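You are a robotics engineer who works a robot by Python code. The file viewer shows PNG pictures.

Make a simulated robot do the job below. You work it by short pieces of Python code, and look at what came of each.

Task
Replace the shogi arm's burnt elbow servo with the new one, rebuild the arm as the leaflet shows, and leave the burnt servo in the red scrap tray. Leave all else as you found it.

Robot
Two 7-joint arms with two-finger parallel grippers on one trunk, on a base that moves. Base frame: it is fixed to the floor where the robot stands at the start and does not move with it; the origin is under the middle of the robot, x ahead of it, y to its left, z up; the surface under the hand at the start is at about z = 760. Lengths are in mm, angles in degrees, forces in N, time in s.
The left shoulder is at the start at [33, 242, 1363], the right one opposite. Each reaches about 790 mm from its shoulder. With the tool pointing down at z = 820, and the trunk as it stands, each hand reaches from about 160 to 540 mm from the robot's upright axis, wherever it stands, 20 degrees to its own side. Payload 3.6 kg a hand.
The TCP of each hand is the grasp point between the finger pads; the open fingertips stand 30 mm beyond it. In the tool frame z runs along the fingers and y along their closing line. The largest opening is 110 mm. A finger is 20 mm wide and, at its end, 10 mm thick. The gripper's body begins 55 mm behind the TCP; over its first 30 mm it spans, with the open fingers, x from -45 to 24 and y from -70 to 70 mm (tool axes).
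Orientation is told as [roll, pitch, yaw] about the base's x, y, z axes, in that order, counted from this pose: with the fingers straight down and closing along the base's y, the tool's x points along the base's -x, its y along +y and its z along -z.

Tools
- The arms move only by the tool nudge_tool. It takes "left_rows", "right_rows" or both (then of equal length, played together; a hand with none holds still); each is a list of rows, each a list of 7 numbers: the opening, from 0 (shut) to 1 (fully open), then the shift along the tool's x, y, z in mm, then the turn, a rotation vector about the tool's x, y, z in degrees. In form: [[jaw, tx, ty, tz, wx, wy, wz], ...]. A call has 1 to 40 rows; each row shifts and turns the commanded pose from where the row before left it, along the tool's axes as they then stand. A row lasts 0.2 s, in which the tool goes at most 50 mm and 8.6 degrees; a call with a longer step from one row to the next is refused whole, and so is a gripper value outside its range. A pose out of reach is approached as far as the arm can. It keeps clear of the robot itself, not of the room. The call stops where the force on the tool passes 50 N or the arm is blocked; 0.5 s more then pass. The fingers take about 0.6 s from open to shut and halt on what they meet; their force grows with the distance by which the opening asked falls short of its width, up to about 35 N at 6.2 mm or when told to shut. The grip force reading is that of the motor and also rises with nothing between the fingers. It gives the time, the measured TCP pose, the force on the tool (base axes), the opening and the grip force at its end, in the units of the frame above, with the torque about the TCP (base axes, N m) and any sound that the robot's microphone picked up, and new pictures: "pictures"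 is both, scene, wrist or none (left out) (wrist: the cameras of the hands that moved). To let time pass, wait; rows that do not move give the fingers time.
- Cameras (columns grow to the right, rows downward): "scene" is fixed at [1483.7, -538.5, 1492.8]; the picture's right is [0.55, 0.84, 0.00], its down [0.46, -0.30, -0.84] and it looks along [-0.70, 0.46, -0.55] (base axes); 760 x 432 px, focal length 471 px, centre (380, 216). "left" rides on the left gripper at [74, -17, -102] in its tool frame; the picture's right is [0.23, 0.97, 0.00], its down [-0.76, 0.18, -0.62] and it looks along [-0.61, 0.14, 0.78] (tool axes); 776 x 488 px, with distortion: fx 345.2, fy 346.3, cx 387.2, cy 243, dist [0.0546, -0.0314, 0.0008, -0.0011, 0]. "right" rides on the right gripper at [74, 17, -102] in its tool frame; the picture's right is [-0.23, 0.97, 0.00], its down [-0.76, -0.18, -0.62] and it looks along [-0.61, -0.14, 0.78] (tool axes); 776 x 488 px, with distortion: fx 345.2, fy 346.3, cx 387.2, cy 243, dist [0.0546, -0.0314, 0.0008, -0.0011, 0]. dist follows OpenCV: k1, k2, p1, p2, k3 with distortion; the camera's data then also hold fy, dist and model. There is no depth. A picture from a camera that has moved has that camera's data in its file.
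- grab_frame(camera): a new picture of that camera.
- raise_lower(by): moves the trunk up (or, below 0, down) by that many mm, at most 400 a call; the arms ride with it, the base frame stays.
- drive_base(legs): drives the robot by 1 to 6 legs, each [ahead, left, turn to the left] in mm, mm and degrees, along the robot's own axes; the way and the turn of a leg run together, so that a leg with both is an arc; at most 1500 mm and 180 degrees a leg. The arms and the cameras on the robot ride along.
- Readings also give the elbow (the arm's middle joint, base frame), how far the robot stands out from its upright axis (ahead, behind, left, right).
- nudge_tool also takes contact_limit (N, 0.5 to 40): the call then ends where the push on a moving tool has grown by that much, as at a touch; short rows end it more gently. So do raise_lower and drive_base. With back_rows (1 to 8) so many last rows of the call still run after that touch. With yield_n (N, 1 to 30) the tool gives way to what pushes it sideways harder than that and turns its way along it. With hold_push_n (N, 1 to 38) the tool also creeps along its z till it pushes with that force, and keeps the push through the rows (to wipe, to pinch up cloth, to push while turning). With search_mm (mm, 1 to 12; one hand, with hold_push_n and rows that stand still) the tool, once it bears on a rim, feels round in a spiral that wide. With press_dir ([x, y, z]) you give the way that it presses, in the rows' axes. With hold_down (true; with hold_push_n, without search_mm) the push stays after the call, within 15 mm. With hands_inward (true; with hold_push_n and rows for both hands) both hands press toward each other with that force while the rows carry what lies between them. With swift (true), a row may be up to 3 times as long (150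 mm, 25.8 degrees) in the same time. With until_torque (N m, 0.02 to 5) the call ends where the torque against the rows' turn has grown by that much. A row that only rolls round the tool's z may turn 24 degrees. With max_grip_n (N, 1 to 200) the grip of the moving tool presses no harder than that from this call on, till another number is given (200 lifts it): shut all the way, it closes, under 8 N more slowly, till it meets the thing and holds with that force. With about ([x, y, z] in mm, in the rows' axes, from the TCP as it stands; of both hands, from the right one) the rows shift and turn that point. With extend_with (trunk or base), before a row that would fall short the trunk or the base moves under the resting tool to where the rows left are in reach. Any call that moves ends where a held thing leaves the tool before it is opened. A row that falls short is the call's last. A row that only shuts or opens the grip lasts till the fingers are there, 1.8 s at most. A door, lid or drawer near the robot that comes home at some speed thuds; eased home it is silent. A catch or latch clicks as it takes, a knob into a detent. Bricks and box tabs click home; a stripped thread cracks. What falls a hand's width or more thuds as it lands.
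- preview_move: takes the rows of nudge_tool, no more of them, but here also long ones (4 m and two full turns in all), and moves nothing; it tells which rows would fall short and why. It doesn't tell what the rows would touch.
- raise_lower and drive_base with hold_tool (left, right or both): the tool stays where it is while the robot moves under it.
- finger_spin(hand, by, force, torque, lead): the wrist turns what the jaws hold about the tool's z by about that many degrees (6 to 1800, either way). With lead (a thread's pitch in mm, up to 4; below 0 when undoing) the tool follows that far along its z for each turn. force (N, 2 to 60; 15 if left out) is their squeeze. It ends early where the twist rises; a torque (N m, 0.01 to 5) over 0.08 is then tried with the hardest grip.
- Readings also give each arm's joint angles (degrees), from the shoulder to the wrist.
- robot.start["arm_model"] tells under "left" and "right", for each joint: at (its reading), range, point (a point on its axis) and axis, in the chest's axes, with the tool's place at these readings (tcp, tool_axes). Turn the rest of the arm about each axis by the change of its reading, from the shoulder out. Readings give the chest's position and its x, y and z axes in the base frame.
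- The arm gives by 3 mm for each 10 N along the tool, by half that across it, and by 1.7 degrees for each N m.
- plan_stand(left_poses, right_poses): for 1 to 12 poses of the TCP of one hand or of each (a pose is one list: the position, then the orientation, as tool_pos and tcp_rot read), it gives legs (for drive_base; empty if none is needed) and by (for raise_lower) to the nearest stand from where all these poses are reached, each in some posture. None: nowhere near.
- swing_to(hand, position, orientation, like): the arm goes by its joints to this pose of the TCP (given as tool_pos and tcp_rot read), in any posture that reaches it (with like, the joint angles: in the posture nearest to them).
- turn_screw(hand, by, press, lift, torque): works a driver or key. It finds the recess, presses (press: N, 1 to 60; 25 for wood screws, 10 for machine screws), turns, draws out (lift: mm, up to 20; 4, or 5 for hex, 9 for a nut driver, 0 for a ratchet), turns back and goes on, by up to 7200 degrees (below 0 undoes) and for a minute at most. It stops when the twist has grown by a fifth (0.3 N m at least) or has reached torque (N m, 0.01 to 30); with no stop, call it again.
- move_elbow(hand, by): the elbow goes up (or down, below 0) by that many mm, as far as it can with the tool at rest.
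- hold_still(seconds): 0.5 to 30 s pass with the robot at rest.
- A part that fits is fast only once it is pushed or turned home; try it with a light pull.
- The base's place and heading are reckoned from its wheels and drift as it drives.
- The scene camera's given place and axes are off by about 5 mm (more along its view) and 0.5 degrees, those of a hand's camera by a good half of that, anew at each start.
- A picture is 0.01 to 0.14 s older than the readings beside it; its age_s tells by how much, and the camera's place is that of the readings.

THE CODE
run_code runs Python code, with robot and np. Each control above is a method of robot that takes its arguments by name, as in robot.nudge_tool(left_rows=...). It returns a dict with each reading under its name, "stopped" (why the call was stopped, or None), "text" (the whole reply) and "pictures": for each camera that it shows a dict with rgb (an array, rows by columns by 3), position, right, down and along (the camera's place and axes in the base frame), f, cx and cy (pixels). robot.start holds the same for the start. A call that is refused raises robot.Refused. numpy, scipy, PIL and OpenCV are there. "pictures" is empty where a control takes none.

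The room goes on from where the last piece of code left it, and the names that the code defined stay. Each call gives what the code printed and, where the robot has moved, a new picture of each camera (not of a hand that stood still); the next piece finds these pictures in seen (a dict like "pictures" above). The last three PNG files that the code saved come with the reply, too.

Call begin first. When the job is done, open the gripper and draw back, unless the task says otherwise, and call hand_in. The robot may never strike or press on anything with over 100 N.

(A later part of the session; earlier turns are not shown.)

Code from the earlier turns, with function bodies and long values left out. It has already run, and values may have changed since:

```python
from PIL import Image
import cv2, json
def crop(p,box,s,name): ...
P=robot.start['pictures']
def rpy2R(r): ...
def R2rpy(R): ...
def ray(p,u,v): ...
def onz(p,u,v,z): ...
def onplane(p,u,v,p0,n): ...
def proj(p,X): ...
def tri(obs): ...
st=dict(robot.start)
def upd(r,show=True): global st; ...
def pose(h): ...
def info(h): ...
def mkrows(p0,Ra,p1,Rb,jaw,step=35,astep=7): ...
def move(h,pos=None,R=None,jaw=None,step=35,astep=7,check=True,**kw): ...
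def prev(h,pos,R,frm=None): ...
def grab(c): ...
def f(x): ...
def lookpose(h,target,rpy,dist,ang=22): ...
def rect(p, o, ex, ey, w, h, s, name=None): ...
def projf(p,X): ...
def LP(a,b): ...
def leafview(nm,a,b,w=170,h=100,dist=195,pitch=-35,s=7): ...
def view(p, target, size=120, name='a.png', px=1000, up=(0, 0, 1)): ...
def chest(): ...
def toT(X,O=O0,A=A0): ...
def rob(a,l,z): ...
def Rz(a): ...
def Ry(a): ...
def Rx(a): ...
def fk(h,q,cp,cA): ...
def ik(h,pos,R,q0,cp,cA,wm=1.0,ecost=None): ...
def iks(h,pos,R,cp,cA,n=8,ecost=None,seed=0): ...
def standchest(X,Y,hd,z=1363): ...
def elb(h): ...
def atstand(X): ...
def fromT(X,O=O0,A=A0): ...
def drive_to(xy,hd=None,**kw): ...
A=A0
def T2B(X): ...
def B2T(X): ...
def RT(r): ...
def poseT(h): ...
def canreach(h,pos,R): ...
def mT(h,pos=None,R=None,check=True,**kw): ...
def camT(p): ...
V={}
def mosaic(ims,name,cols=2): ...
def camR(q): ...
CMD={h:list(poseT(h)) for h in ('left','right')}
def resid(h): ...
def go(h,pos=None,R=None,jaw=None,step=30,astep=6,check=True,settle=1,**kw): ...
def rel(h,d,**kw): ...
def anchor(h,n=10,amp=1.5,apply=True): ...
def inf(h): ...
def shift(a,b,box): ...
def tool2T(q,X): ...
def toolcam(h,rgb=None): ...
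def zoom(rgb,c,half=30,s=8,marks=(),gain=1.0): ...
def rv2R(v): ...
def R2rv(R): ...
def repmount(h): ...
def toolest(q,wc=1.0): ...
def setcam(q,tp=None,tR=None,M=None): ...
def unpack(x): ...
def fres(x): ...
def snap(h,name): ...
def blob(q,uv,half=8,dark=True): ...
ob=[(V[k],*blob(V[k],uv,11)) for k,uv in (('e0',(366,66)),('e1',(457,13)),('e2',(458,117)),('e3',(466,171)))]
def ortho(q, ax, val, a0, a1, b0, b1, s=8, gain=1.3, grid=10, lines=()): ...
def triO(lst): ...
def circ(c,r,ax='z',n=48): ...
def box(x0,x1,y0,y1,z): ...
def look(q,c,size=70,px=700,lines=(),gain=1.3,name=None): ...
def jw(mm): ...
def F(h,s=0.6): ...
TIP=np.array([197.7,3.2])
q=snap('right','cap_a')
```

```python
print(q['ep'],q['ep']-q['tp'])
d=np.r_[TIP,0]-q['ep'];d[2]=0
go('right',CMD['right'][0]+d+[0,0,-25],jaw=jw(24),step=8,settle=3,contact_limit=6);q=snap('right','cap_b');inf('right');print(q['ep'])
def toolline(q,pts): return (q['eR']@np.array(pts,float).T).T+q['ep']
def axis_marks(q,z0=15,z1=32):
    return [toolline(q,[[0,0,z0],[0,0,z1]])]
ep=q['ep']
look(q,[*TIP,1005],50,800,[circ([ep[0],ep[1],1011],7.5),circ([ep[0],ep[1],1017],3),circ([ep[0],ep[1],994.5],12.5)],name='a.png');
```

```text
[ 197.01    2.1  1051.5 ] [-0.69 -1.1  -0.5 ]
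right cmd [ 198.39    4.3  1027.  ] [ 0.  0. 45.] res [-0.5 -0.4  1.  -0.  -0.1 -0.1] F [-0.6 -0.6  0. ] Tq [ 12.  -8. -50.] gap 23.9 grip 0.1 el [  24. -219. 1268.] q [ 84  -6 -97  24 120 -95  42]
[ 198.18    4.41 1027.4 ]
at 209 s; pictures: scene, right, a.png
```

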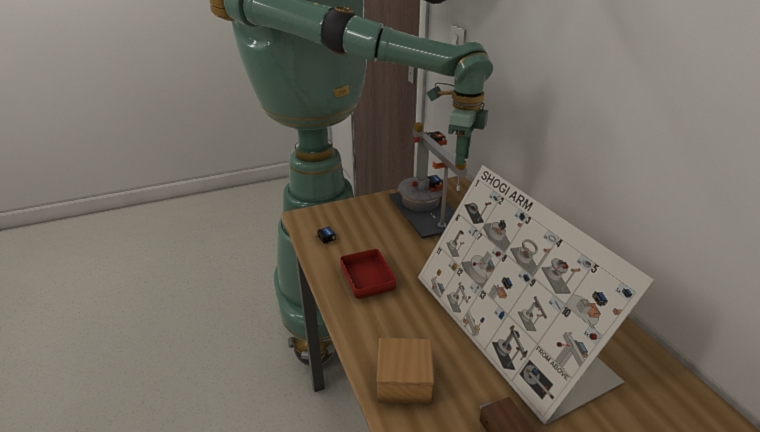

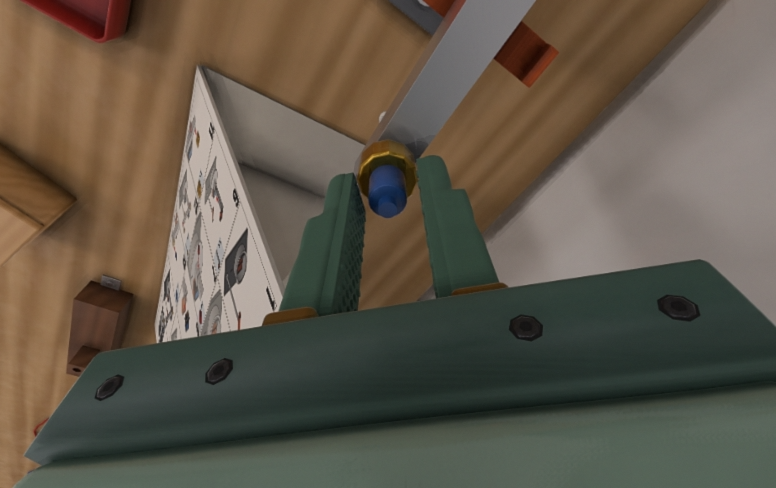

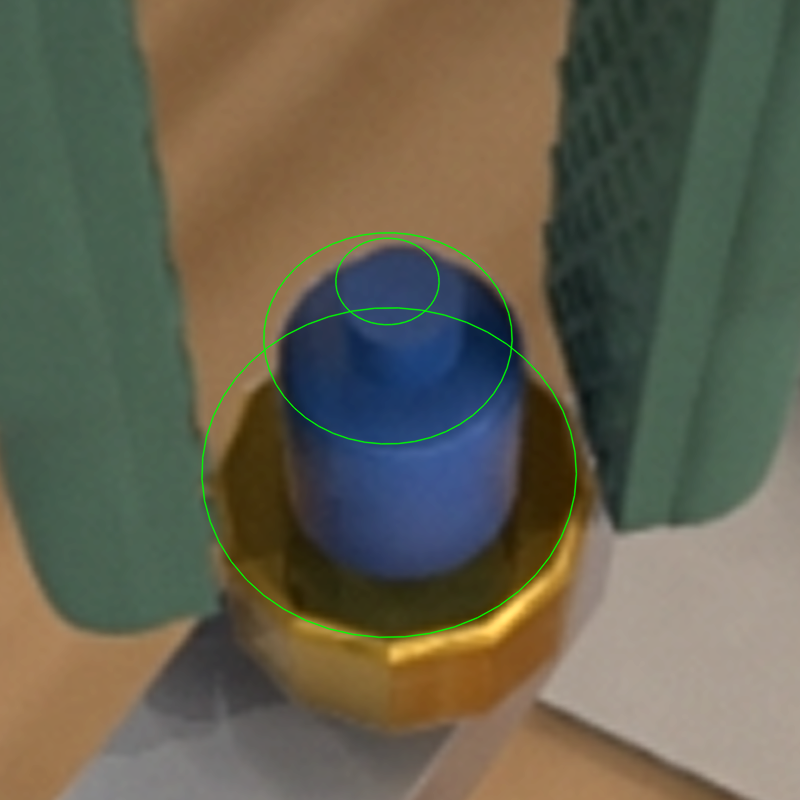

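```python
rel('right',[0,-1.2,0],settle=2);f0=F('right');snap('right','cap_c')
go('right',jaw=0,settle=6,max_grip_n=12);inf('right');print(F('right')-f0);q=snap('right','cap_grip');CAPCMD=CMD['right'][0].copy()
rel('right',[0,0,3],step=1.5,settle=2,contact_limit=6);print(F('right')-f0);q2=snap('right','cap_up3');inf('right')
mosaic([look(V[k],[*TIP,1000],50,600) for k in ('cap_c','cap_grip','cap_up3')],'a.png',3)
```

```text
right cmd [ 198.39    3.1  1027.  ] [ 0.  0. 45.] res [-1.9 -0.6  1.2 -0.1 -0.1 -0.1] F [0.1 0.3 0.4] Tq [-21. -45.   0.] gap 14.1 grip 9.9 el [  26. -226. 1270.] q [ 84  -5 -97  27 120 -95  43]
[-0.3  -0.07  0.8 ]
[ 0.92 -0.01 -1.1 ]
right cmd [ 198.39    3.1  1030.  ] [ 0.  0. 45.] res [-1.5  0.1  1.1 -0.1 -0.1 -0.1] F [ 0.9  0.2 -1.1] Tq [-17. -14. -20.] gap 14.1 grip 10.5 el [  24. -229. 1271.] q [ 84  -4 -97  28 120 -95  44]
at 216 s; pictures: scene, right, a.png
```

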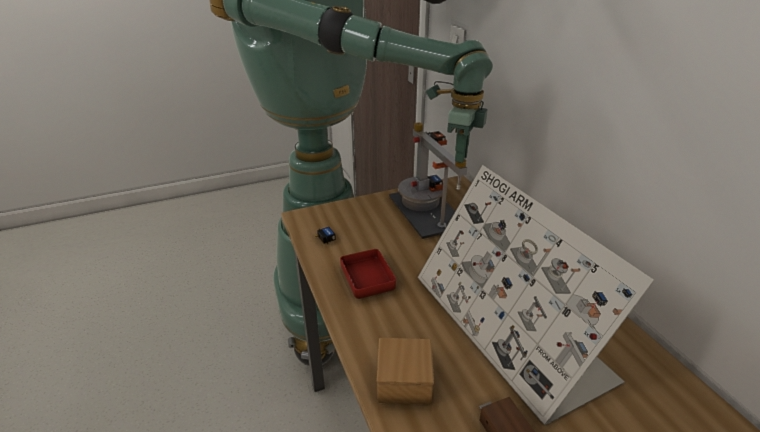

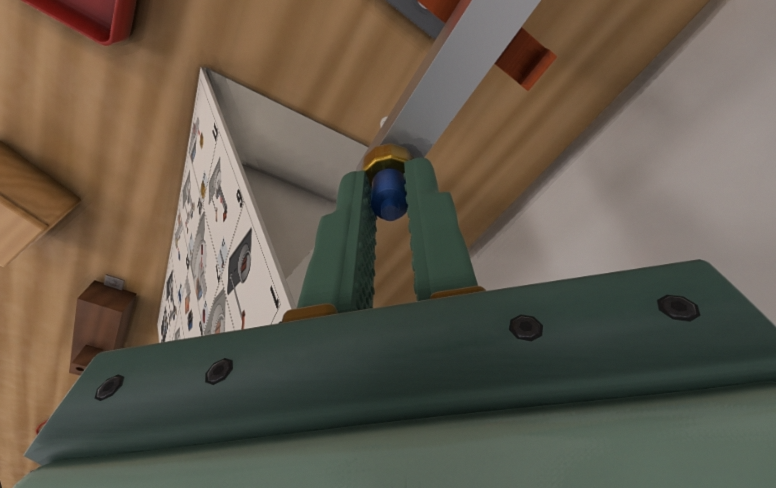

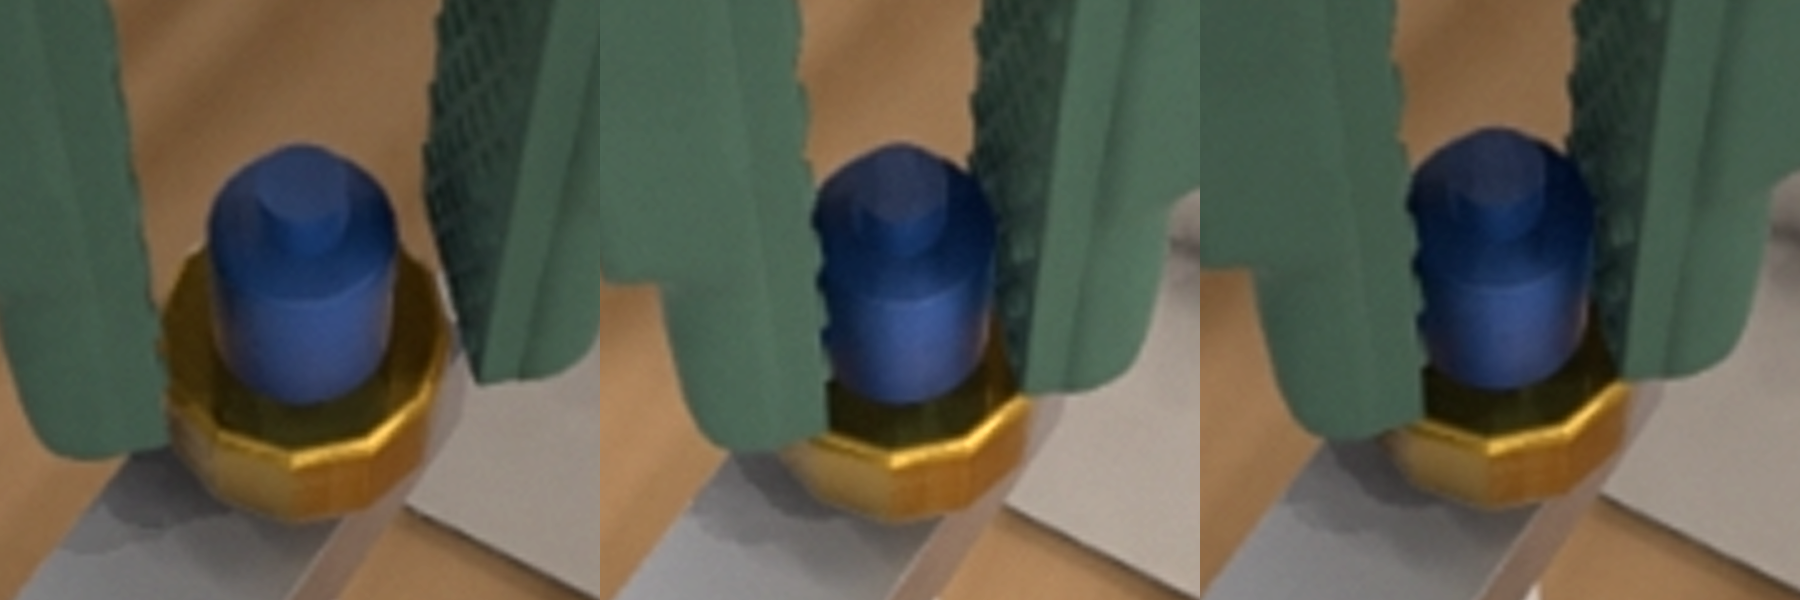

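```python
rel('right',[0,0,5],step=1.5,settle=2,contact_limit=5);print(F('right',2)-f0);q2=snap('right','cap_up8');inf('right')
mosaic([look(V[k],[*TIP,995],60,600) for k in ('cap_grip','cap_up3','cap_up8')],'a.png',3)
crop(P['scene'],(430,135,490,205),10,'b.png');crop(grab('scene'),(430,135,490,205),10,'c.png')
```

```text
[ 0.57 -0.29 -1.  ]
right cmd [ 198.39    3.1  1035.  ] [ 0.  0. 45.] res [-1.4 -1.   0.1 -0.1 -0.1 -0.1] F [ 0.5 -0.1 -1. ] Tq [-28. -57.  10.] gap 14.1 grip 10.0 el [  31. -230. 1274.] q [ 85  -4 -96  28 120 -96  44]
at 219 s; pictures: scene, right, a.png, b.png, c.png
```

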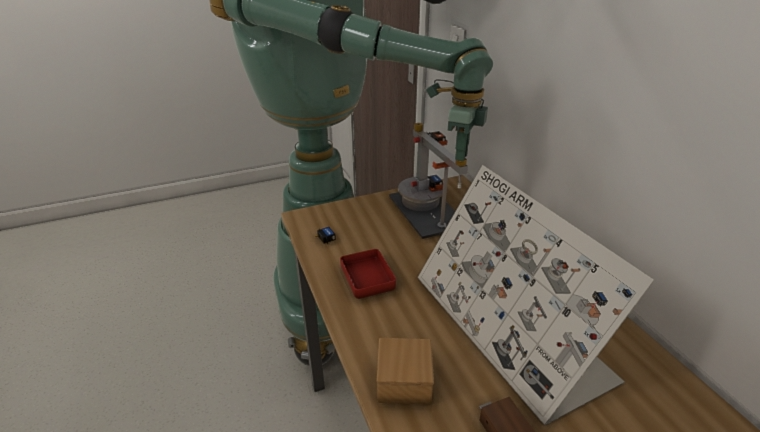

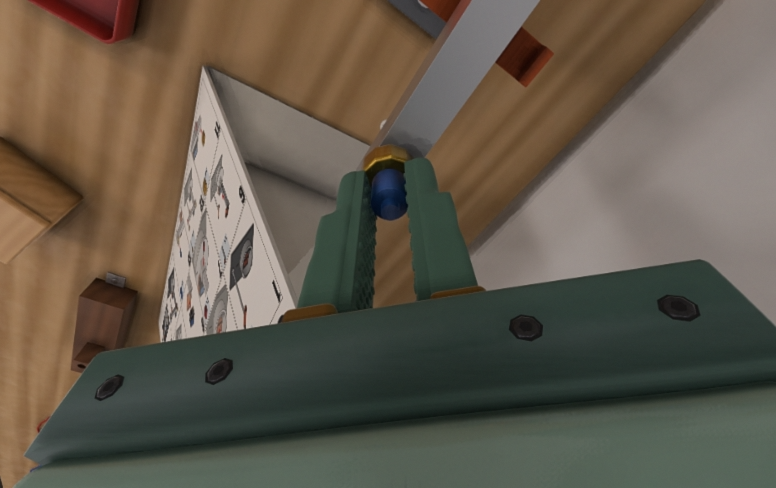

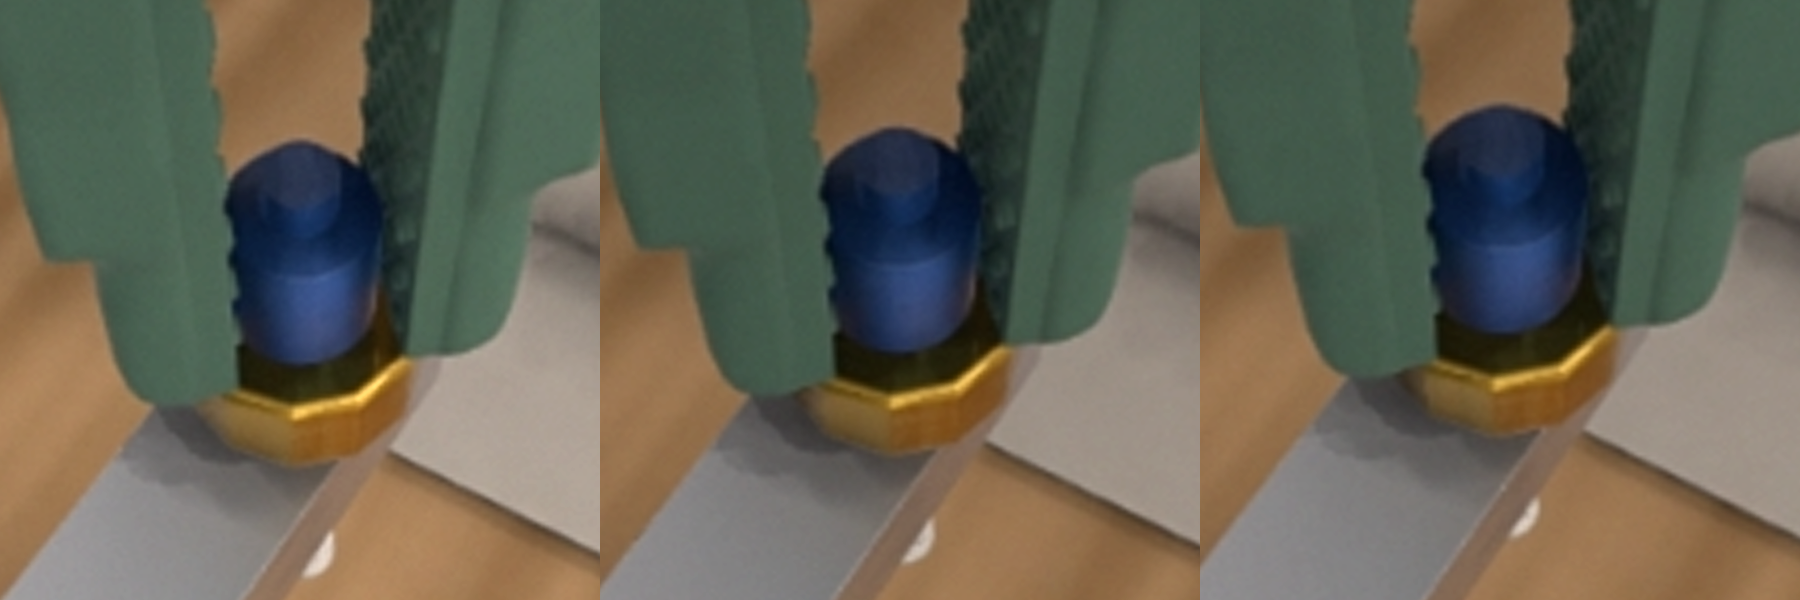

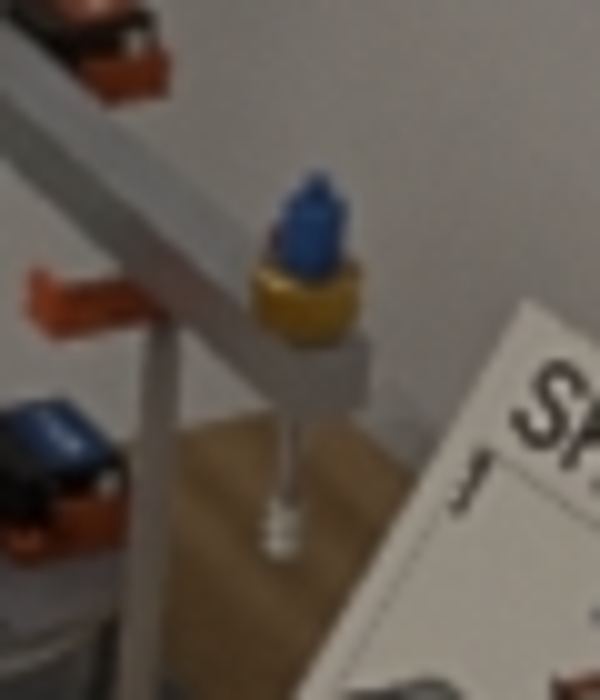

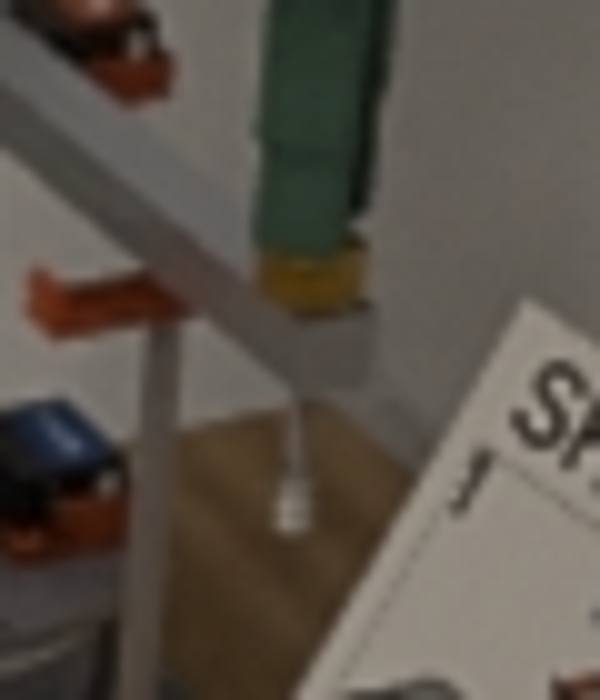

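```python
go('right',CAPCMD+[0,0,0.5],step=1.5,settle=2,contact_limit=5);print(F('right',1)-f0);snap('right','cap_back')
go('right',jaw=jw(30),settle=4);snap('right','cap_rel');inf('right')
go('right',[*TIP,1095],step=15);go('right',[195,0,1095],[0,0,45],settle=3);snap('right','p1b')
print(shift(V['p1'],V['p1b'],(350,0,520,170)),shift(V['p1'],V['p1b'],(200,40,330,180)))
go('right',[0,10,1095],[0,0,90]);go('right',[0,10,1075],settle=3);snap('right','e2b');inf('right')
mosaic([ortho(V['p1'],'z',981,120,240,-50,50,6),ortho(V['p1b'],'z',981,120,240,-50,50,6),ortho(V['e2'],'z',981,-60,60,-40,60,6),ortho(V['e2b'],'z',981,-60,60,-40,60,6)],'a.png')
```

```text
[-0.54  0.59  0.  ]
right cmd [ 198.39    3.1  1027.5 ] [ 0.  0. 45.] res [-1.5 -1.2  0.1 -0.1  0.1 -0.2] F [0.4 0.1 0.2] Tq [-10.  -2. -10.] gap 30.6 grip 0.1 el [  26. -224. 1270.] q [ 84  -5 -96  27 120 -95  43]
(array([-4.21,  1.83], dtype=float32), 0.9738619827852484) (array([-1.3 ,  2.86], dtype=float32), 0.9942565695386919)
right cmd [   0.   10. 1075.] [ 0.  0. 90.] res [-1.2 -0.9  1.2 -0.2 -0.1  0.1] F [-0.2 -0.4  0. ] Tq [10.  2. 20.] gap 30.6 grip 0.1 el [  58. -274. 1307.] q [ 91   6 -98  86 119 -98  48]
at 229 s; pictures: scene, right, a.png
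```

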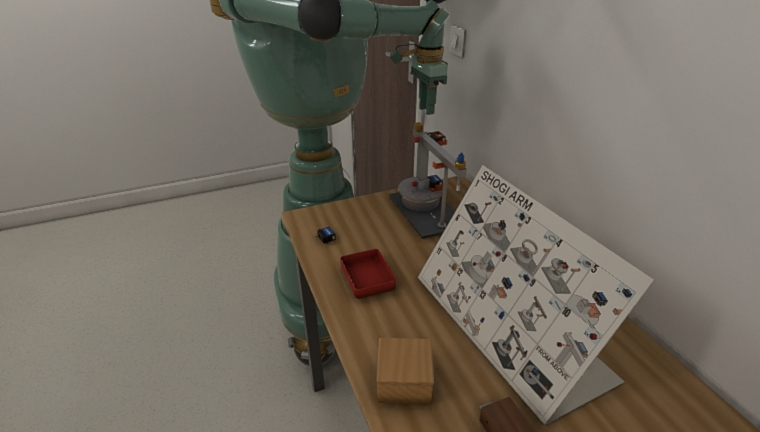

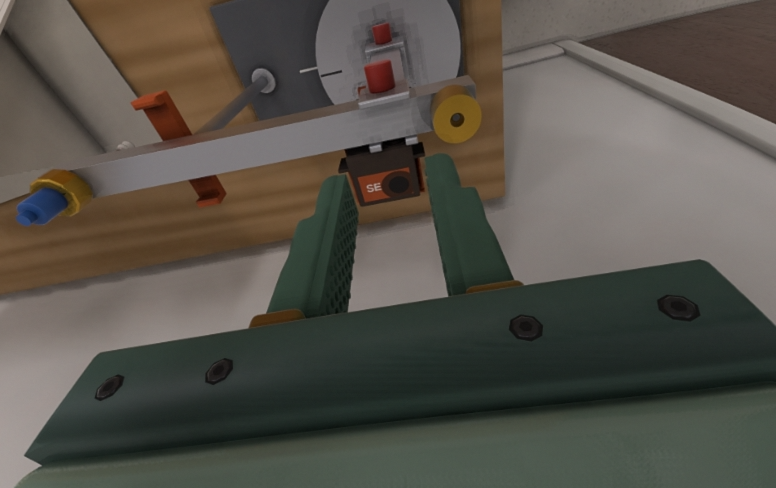

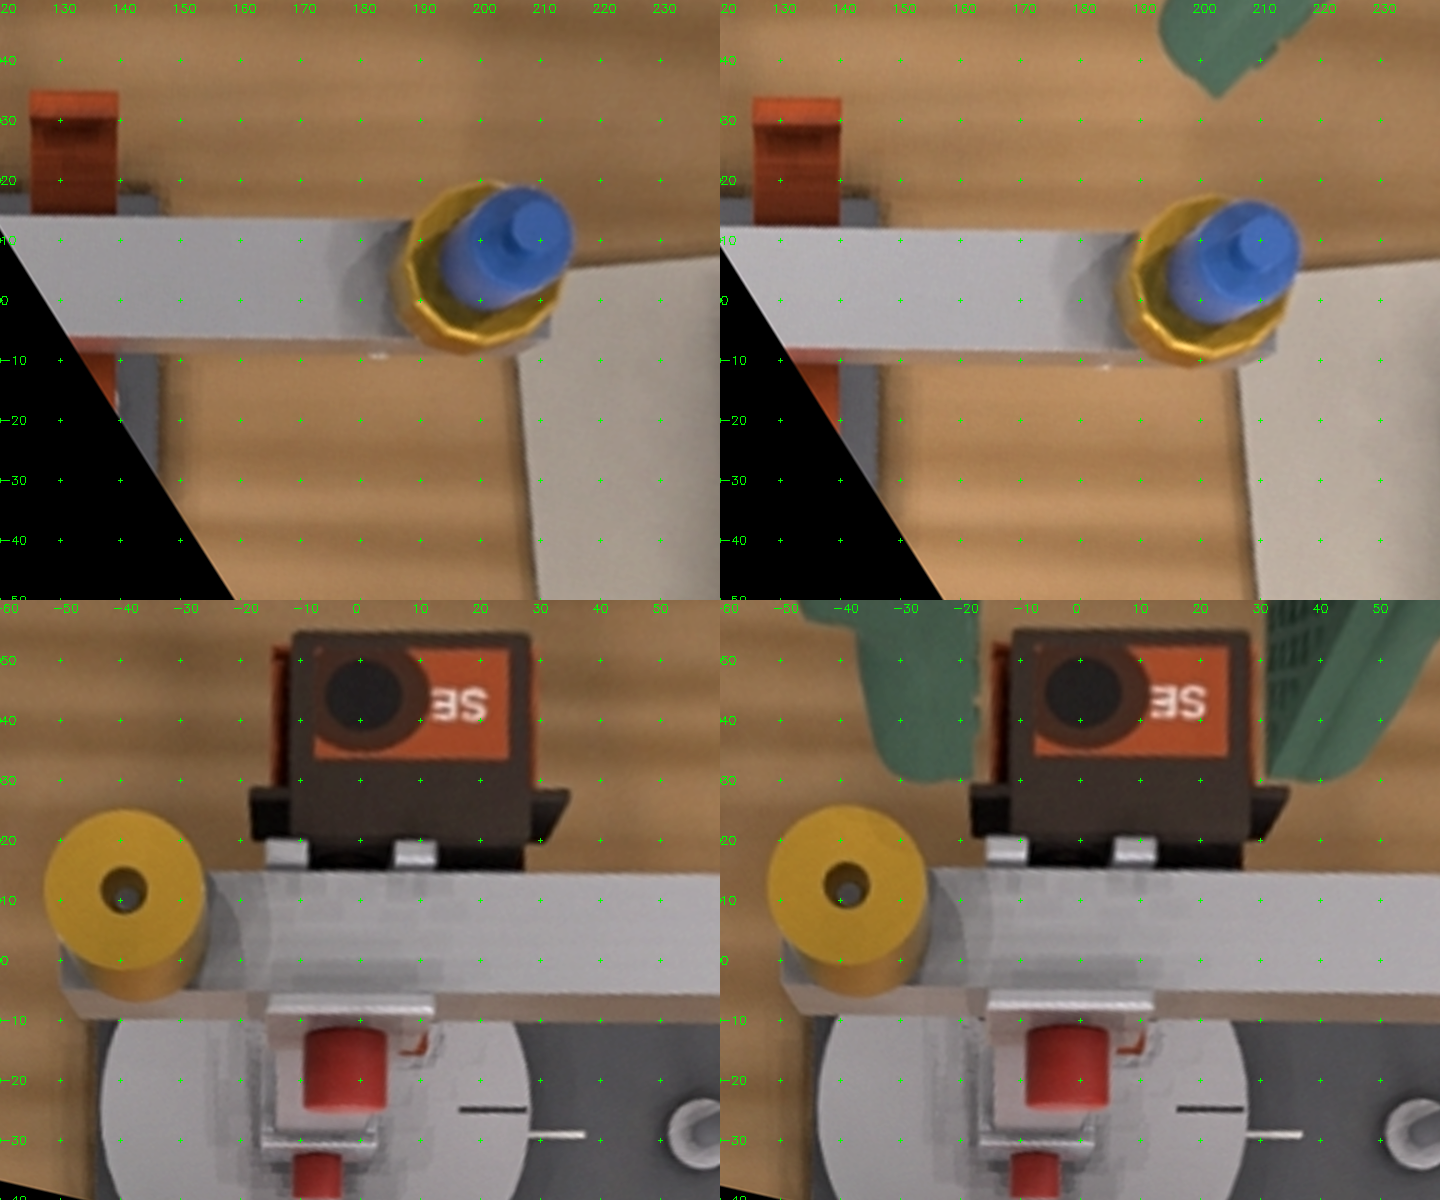

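```python
PIN=np.array([-2.2,-21.7,996.0])
go('right',[-2.2,-24,1050],jaw=jw(26))
go('right',[-2.2,-24,1018],step=12,settle=3,contact_limit=5);q=snap('right','pin_a');inf('right');print(q['ep'])
go('right',[-2.2,-24,996],step=8,settle=3,contact_limit=5);q=snap('right','pin_b');inf('right');print(q['ep'])
mosaic([ortho(V['pin_a'],'z',971,-35,30,-45,20,11),ortho(V['pin_b'],'z',971,-35,30,-45,20,11),ortho(V['pin_a'],'z',981,-35,30,-35,30,11),ortho(V['pin_b'],'z',981,-35,30,-35,30,11)],'a.png')
```

```text
right cmd [  -2.2  -24.  1018. ] [ 0.  0. 90.] res [-0.4 -2.4  0.7 -0.2 -0.1  0.1] F [-1.2 -0.4  0.1] Tq [ -8. -12.  10.] gap 26.8 grip 0.1 el [  69. -300. 1274.] q [  85   11 -101   92  109  -93   48]
[  -2.7   -25.42 1019.  ]
right cmd [ -2.2 -24.  996. ] [ 0.  0. 90.] res [ 0.4 -2.6 -0.1 -0.2 -0.1  0.1] F [ 0.1 -0.1 -0.1] Tq [  6.  22. -10.] gap 26.8 grip 0.2 el [  64. -298. 1260.] q [  82   10 -102   90  106  -91   47]
[ -2.05 -25.45 996.7 ]
at 234 s; pictures: scene, right, a.png
```

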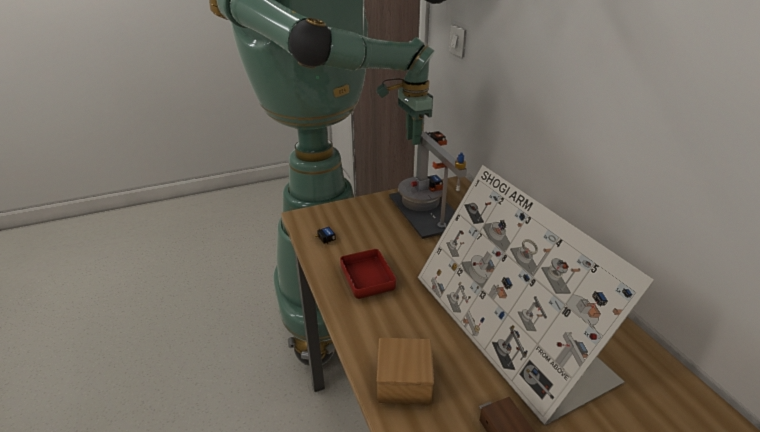

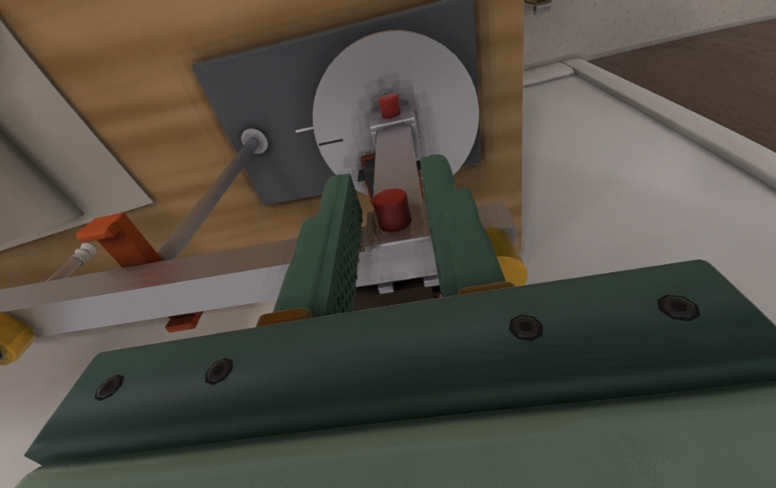

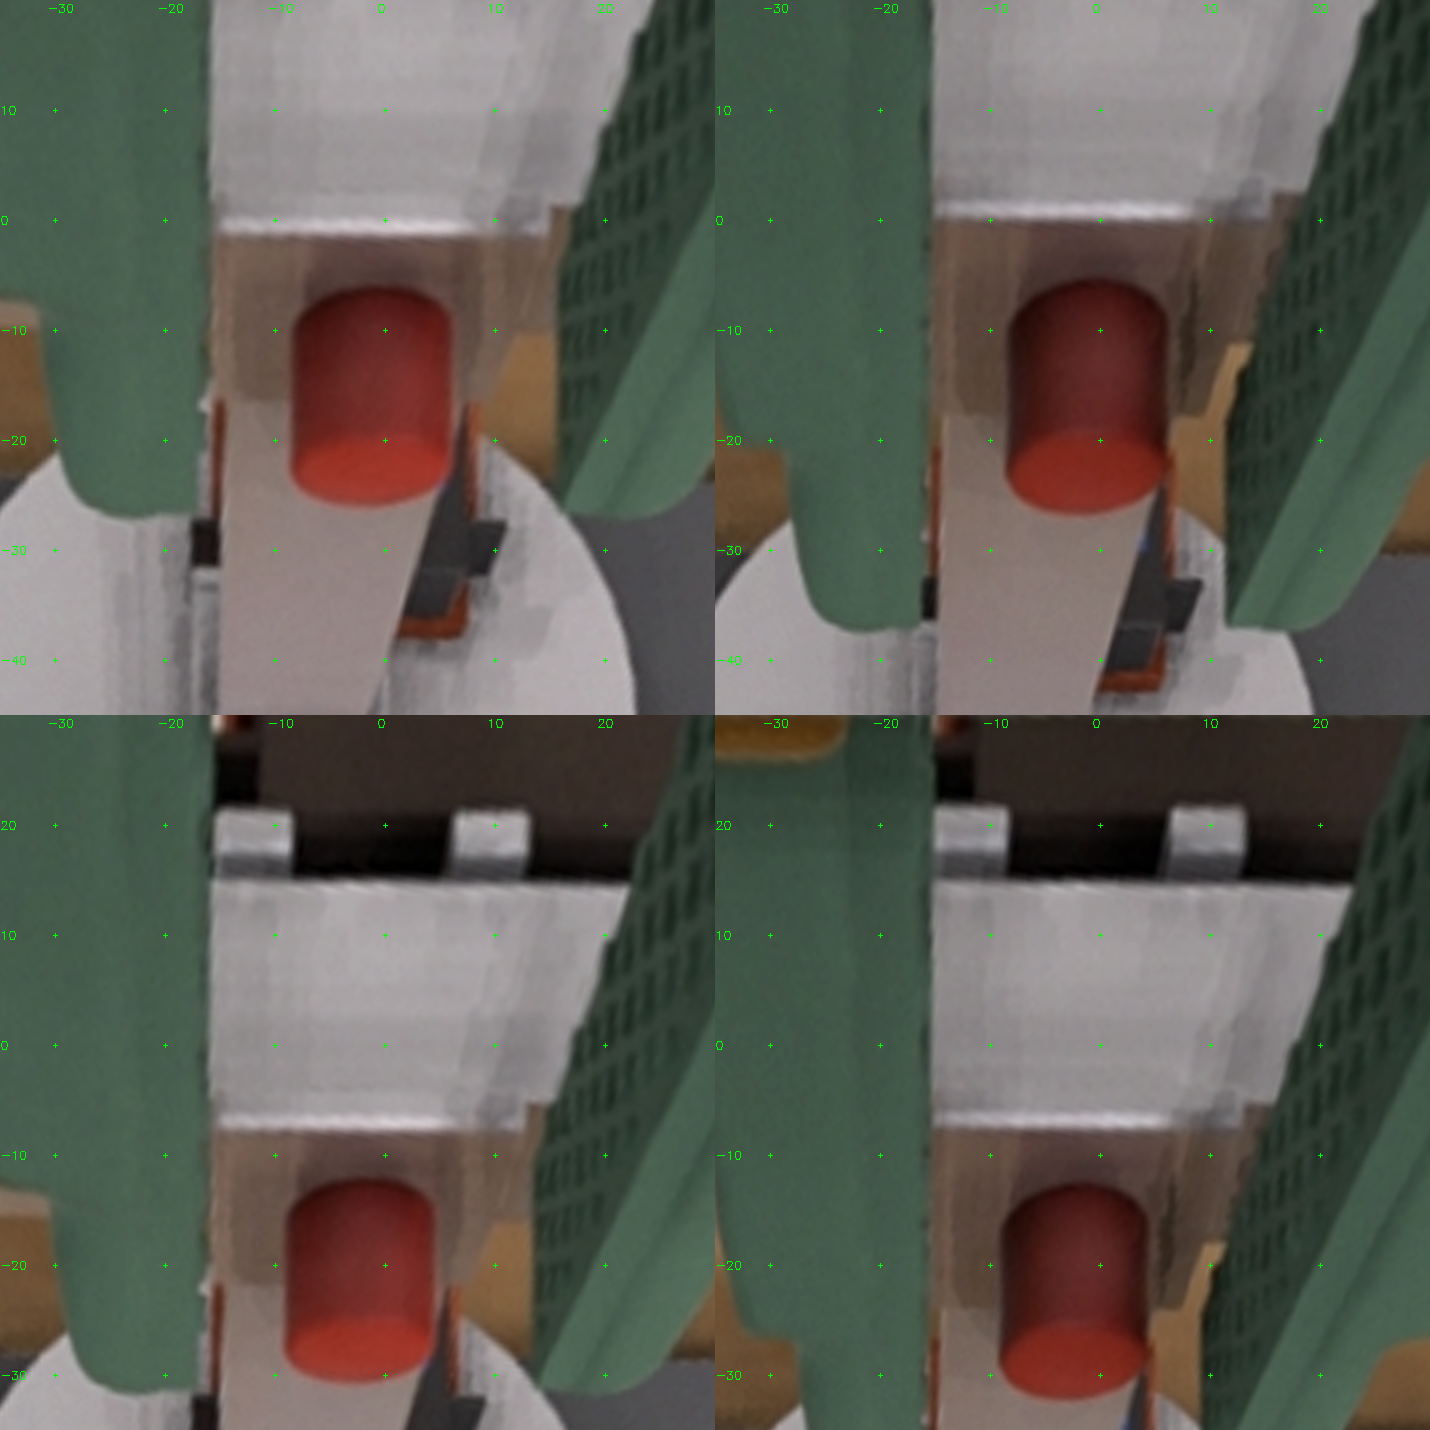

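```python
rel('right',[0.8,3.8,0],step=2,settle=2,contact_limit=4);f0=F('right',2);snap('right','pin_c');print(V['pin_c']['ep'],f0)
go('right',jaw=0,settle=6,max_grip_n=25);inf('right');print(F('right',1.5)-f0);q=snap('right','pin_grip');PINCMD=CMD['right'][0].copy()
def patchshift(a,b,ax,val,a0,a1,b0,b1,s=4,mode=cv2.MOTION_TRANSLATION):
    E=np.eye(3);ia,ib,ic={'z':(0,1,2),'y':(0,2,1),'x':(1,2,0)}[ax]
    g=lambda q:cv2.GaussianBlur(cv2.cvtColor(rect(q,E[ia]*a0+E[ib]*b0+E[ic]*val,E[ia],E[ib],a1-a0,b1-b0,s),cv2.COLOR_RGB2GRAY).astype(np.float32),(0,0),1.5)
    W=np.eye(2,3,dtype=np.float32)
    cc,W=cv2.findTransformECC(g(a),g(b),W,mode,(3,200,1e-6),None,1)
    c=np.array([(a1-a0)*s/2,(b1-b0)*s/2,1]);return (W@c-c[:2])/s,round(cc,3),round(float(np.degrees(np.arctan2(W[1,0],W[0,0]))),2)
for i in range(3):
    rel('right',[0,-0.8,0],settle=2,contact_limit=6);f=F('right',1.5)-f0;q=snap('right','pin_p%d'%i);print(i,f,q['ep'],st['right_finger_gap'])
    if abs(f[1])>4: break
mosaic([ortho(V[k],'z',971,-30,25,-40,25,9) for k in ('pin_grip','pin_p0','pin_p%d'%i)],'a.png',3)
```

```text
[ -1.66 -20.06 997.1 ] [ 0.45 -0.21 -0.2 ]
right cmd [ -1.4 -20.2 996. ] [ 0.  0. 90.] res [ 0.   0.7  1.4 -0.2 -0.   0.1] F [-0.4  0.5  1. ] Tq [ 45.  30. -10.] gap 13.5 grip 21.4 el [  59. -294. 1262.] q [  82   10 -102   89  107  -91   46]
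[-0.44  0.62  1.5 ]
0 [-0.77  0.75  3.8 ] [ -1.76 -21.27 996.93] 13.5
1 [-0.61  0.48  4.9 ] [ -1.8  -21.82 996.93] 13.5
2 [-0.52  1.01  3.7 ] [ -1.85 -23.08 996.47] 13.5
at 248 s; pictures: scene, right, a.png
```

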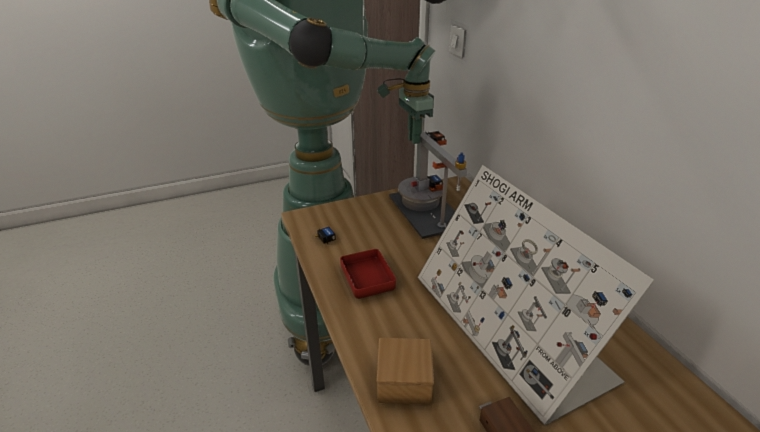

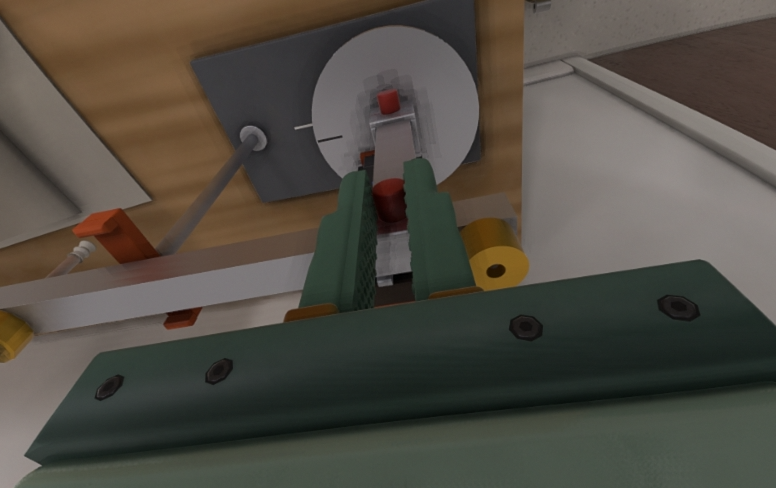

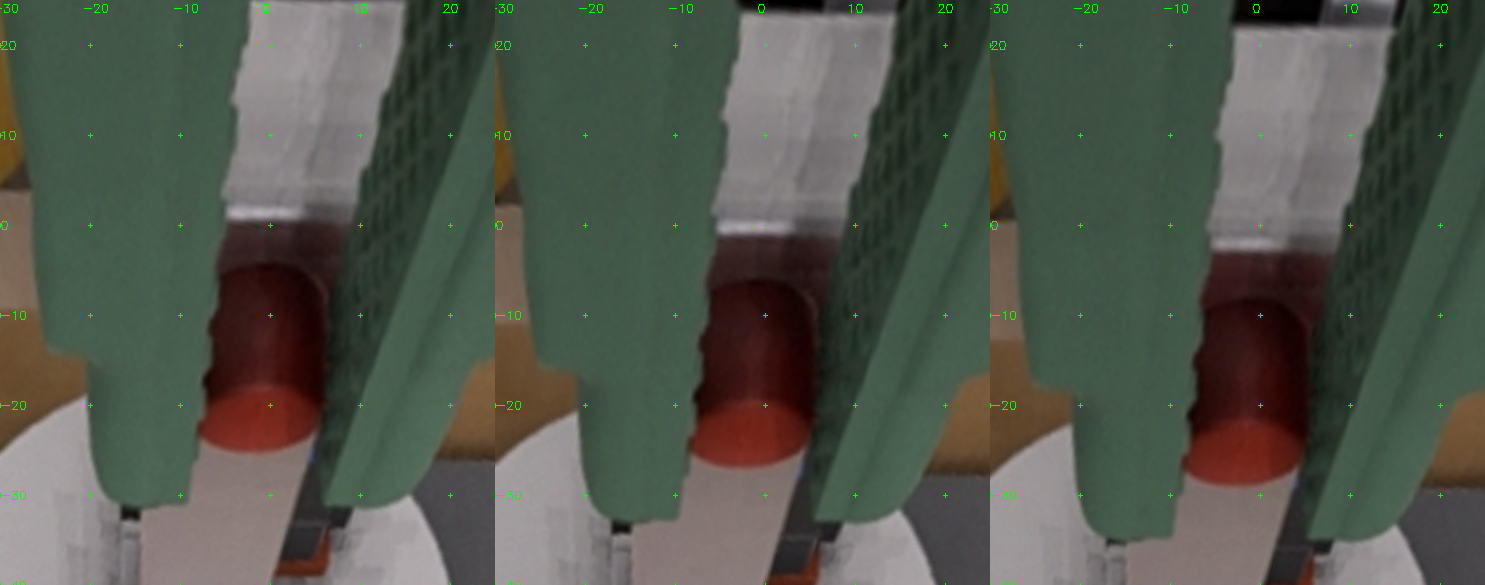

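```python
go('right',PINCMD+[0,-0.3,0.3],step=1,settle=2);print(F('right',1.5)-f0);snap('right','pin_back')
for k in ('pin_grip','pin_p0','pin_p1','pin_p2','pin_back'):
    a,b=V['pin_c'],V[k]
    print(k,'plate corner',patchshift(a,b,'z',768,140,180,-85,-45),'post foot',patchshift(a,b,'z',770,120,155,-15,20),'disc edge',patchshift(a,b,'z',818,-70,70,-75,-30),'low pin',patchshift(a,b,'z',840,-25,25,-35,0),'rest',patchshift(a,b,'z',962,120,155,-45,-20),'cw',patchshift(a,b,'z',999,-55,-30,-5,15))
    print('   raw px plate',shift(a,b,(180,40,240,100))[0],'disc',shift(a,b,(310,15,480,90))[0],'lowpin',shift(a,b,(360,80,420,135))[0],'rest',shift(a,b,(65,200,135,250))[0],'cw',shift(a,b,(475,245,535,285))[0])
mosaic([V['pin_c']['rgb'][:330],V['pin_p2']['rgb'][:330]],'a.png',1)
```

```text
[0.65 0.35 2.1 ]
pin_grip plate corner (array([0.46, 0.62]), 0.998, 0.0) post foot (array([0.46, 0.87]), 0.995, 0.0) disc edge (array([0.14, 0.62]), 0.991, 0.0) low pin (array([0.2, 0.9]), 0.997, 0.0) rest (array([0.75, 0.75]), 0.996, 0.0) cw (array([-0.4 ,  0.12]), 0.637, 0.0)
   raw px plate [0.01 0.67] disc [0.07 0.95] lowpin [0.2  0.69] rest [0.64 0.83] cw [ 3.   -5.94]
pin_p0 plate corner (array([-0.34, -0.32]), 0.988, 0.0) post foot (array([-0.33, -0.22]), 0.996, 0.0) disc edge (array([-0.45, -0.48]), 0.996, 0.0) low pin (array([-0.31, -0.27]), 0.992, 0.0) rest (array([-0.39, -0.48]), 0.991, 0.0) cw (array([-0.91, -1.7 ]), 0.651, 0.0)
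   raw px plate [0.13 0.73] disc [0.19 1.24] lowpin [0.31 1.04] rest [1.19 1.3 ] cw [ 3.25 -5.51]
pin_p1 plate corner (array([-0.33, -0.53]), 0.987, 0.0) post foot (array([-0.38, -0.41]), 0.997, 0.0) disc edge (array([-0.49, -0.73]), 0.992, 0.0) low pin (array([-0.31, -0.42]), 0.993, 0.0) rest (array([-0.42, -0.7 ]), 0.985, 0.0) cw (array([-0.88, -2.26]), 0.611, 0.0)
   raw px plate [0.13 1.35] disc [0.26 1.88] lowpin [0.34 1.54] rest [1.63 1.91] cw [ 1.62 -1.74]
pin_p2 plate corner (array([-0.39, -0.54]), 0.995, 0.0) post foot (array([-0.37, -0.52]), 0.996, 0.0) disc edge (array([-0.39, -0.81]), 0.976, 0.0) low pin (array([-0.16, -0.59]), 0.984, 0.0) rest (array([-0.89, -1.02]), 0.952, 0.0) cw (array([-1.17, -6.04]), 0.676, 0.0)
   raw px plate [1.06 2.97] disc [0.42 3.96] lowpin [0.46 3.23] rest [3.44 4.09] cw [ 1. -1.]
pin_back plate corner (array([-0.74,  0.39]), 0.974, 0.0) post foot (array([-0.79,  0.31]), 0.996, 0.0) disc edge (array([-0.88, -0.  ]), 0.985, 0.0) low pin (array([-0.61,  0.28]), 0.98, 0.0) rest (array([-1.33,  0.03]), 0.981, 0.0) cw (array([-1.27, -0.98]), 0.647, 0.0)
   raw px plate [0.06 2.15] disc [-0.47  2.73] lowpin [-0.4   2.22] rest [1.37 2.49] cw [ 0.56 -0.59]
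at 250 s; pictures: scene, a.png
```

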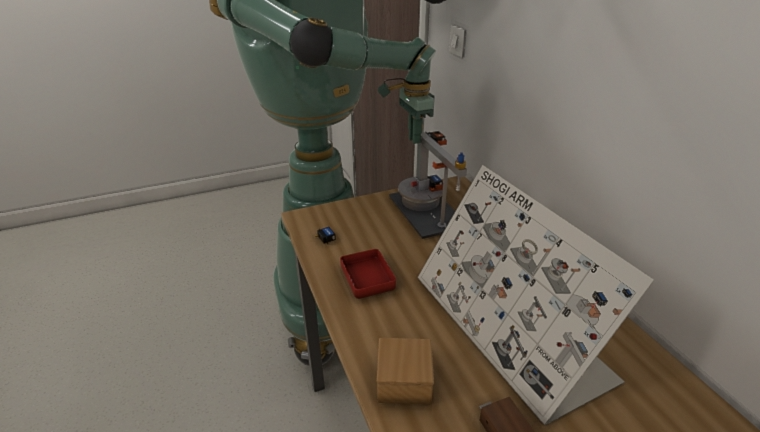

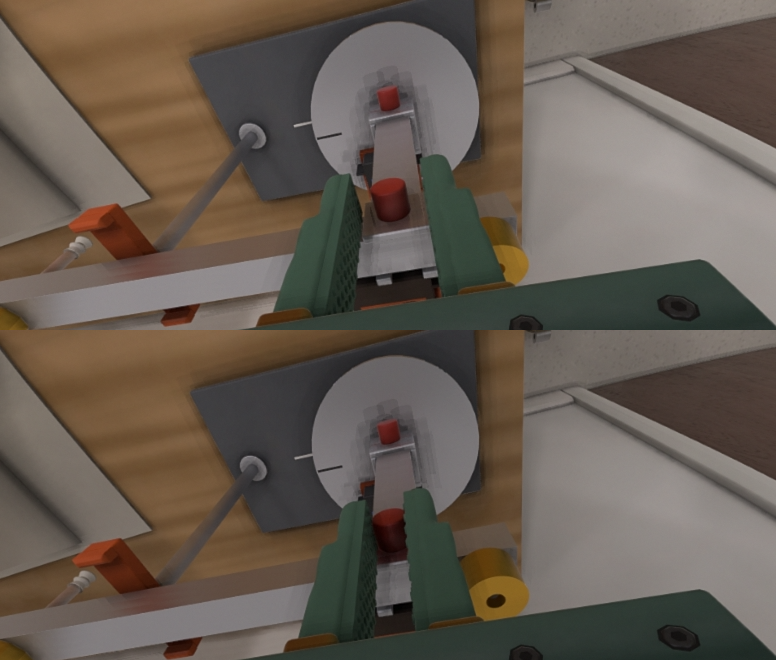

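```python
def state(k):
    a,b=V['pin_grip'],V[k]
    pl=patchshift(a,b,'z',770,120,155,-15,20)[0];lp=patchshift(a,b,'z',840,-25,25,-35,0)[0];di=patchshift(a,b,'z',818,-70,70,-75,-30)[0]
    cw=patchshift(a,b,'z',999,-48,-28,-5,15)[0]
    return 'lowpin',lp-pl,'disc',di-pl,'cw',cw-pl
rel('right',[0,0,0.7],settle=2);print(F('right',1.5)-f0)
for i in range(7):
    rel('right',[0,-1,0],settle=2,contact_limit=6);f=F('right',1.5)-f0;q=snap('right','pin_q%d'%i);s_=state('pin_q%d'%i);print(i,f,CMD['right'][0],*s_)
    if abs(f[1])>4 or abs(s_[1][1])>1.0: break
    if abs(f[2])>1.2: rel('right',[0,0,np.clip(f[2]*0.2,-0.6,0.6)],settle=1)
mosaic([ortho(V[k],'z',971,-30,25,-40,25,9) for k in ('pin_q0','pin_q%d'%(i//2),'pin_q%d'%i)],'a.png',3)
```

```text
[0.18 0.14 1.  ]
0 [-0.83  0.54  0.6 ] [ -1.4 -21.5 997. ] lowpin [0.06 0.03] disc [-0.24 -0.35] cw [-0.71 -0.15]
1 [-0.81  0.44  0.1 ] [ -1.4 -22.5 997. ] lowpin [ 0.14 -0.04] disc [-0.24 -0.41] cw [-0.62 -0.38]
2 [0.13 0.85 0.5 ] [ -1.4 -23.5 997. ] lowpin [ 0.2  -0.19] disc [-0.1  -0.48] cw [-0.57 -1.81]
3 [-0.62  0.07 -0.1 ] [ -1.4 -24.5 997. ] lowpin [ 0.2  -0.05] disc [-0.04 -0.37] cw [-0.41  0.46]
4 [0.31 0.48 0.2 ] [ -1.4 -25.5 997. ] lowpin [ 0.1  -0.06] disc [-0.14 -0.4 ] cw [-0.52  0.01]
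5 [-0.99 -0.11  0.1 ] [ -1.4 -26.5 997. ] lowpin [ 0.2  -0.08] disc [ 0.01 -0.31] cw [-0.31 -0.68]
6 [-1.1   0.38  0.2 ] [ -1.4 -27.5 997. ] lowpin [ 0.28 -0.18] disc [ 0.06 -0.4 ] cw [-0.14 -1.27]
at 268 s; pictures: scene, right, a.png
```

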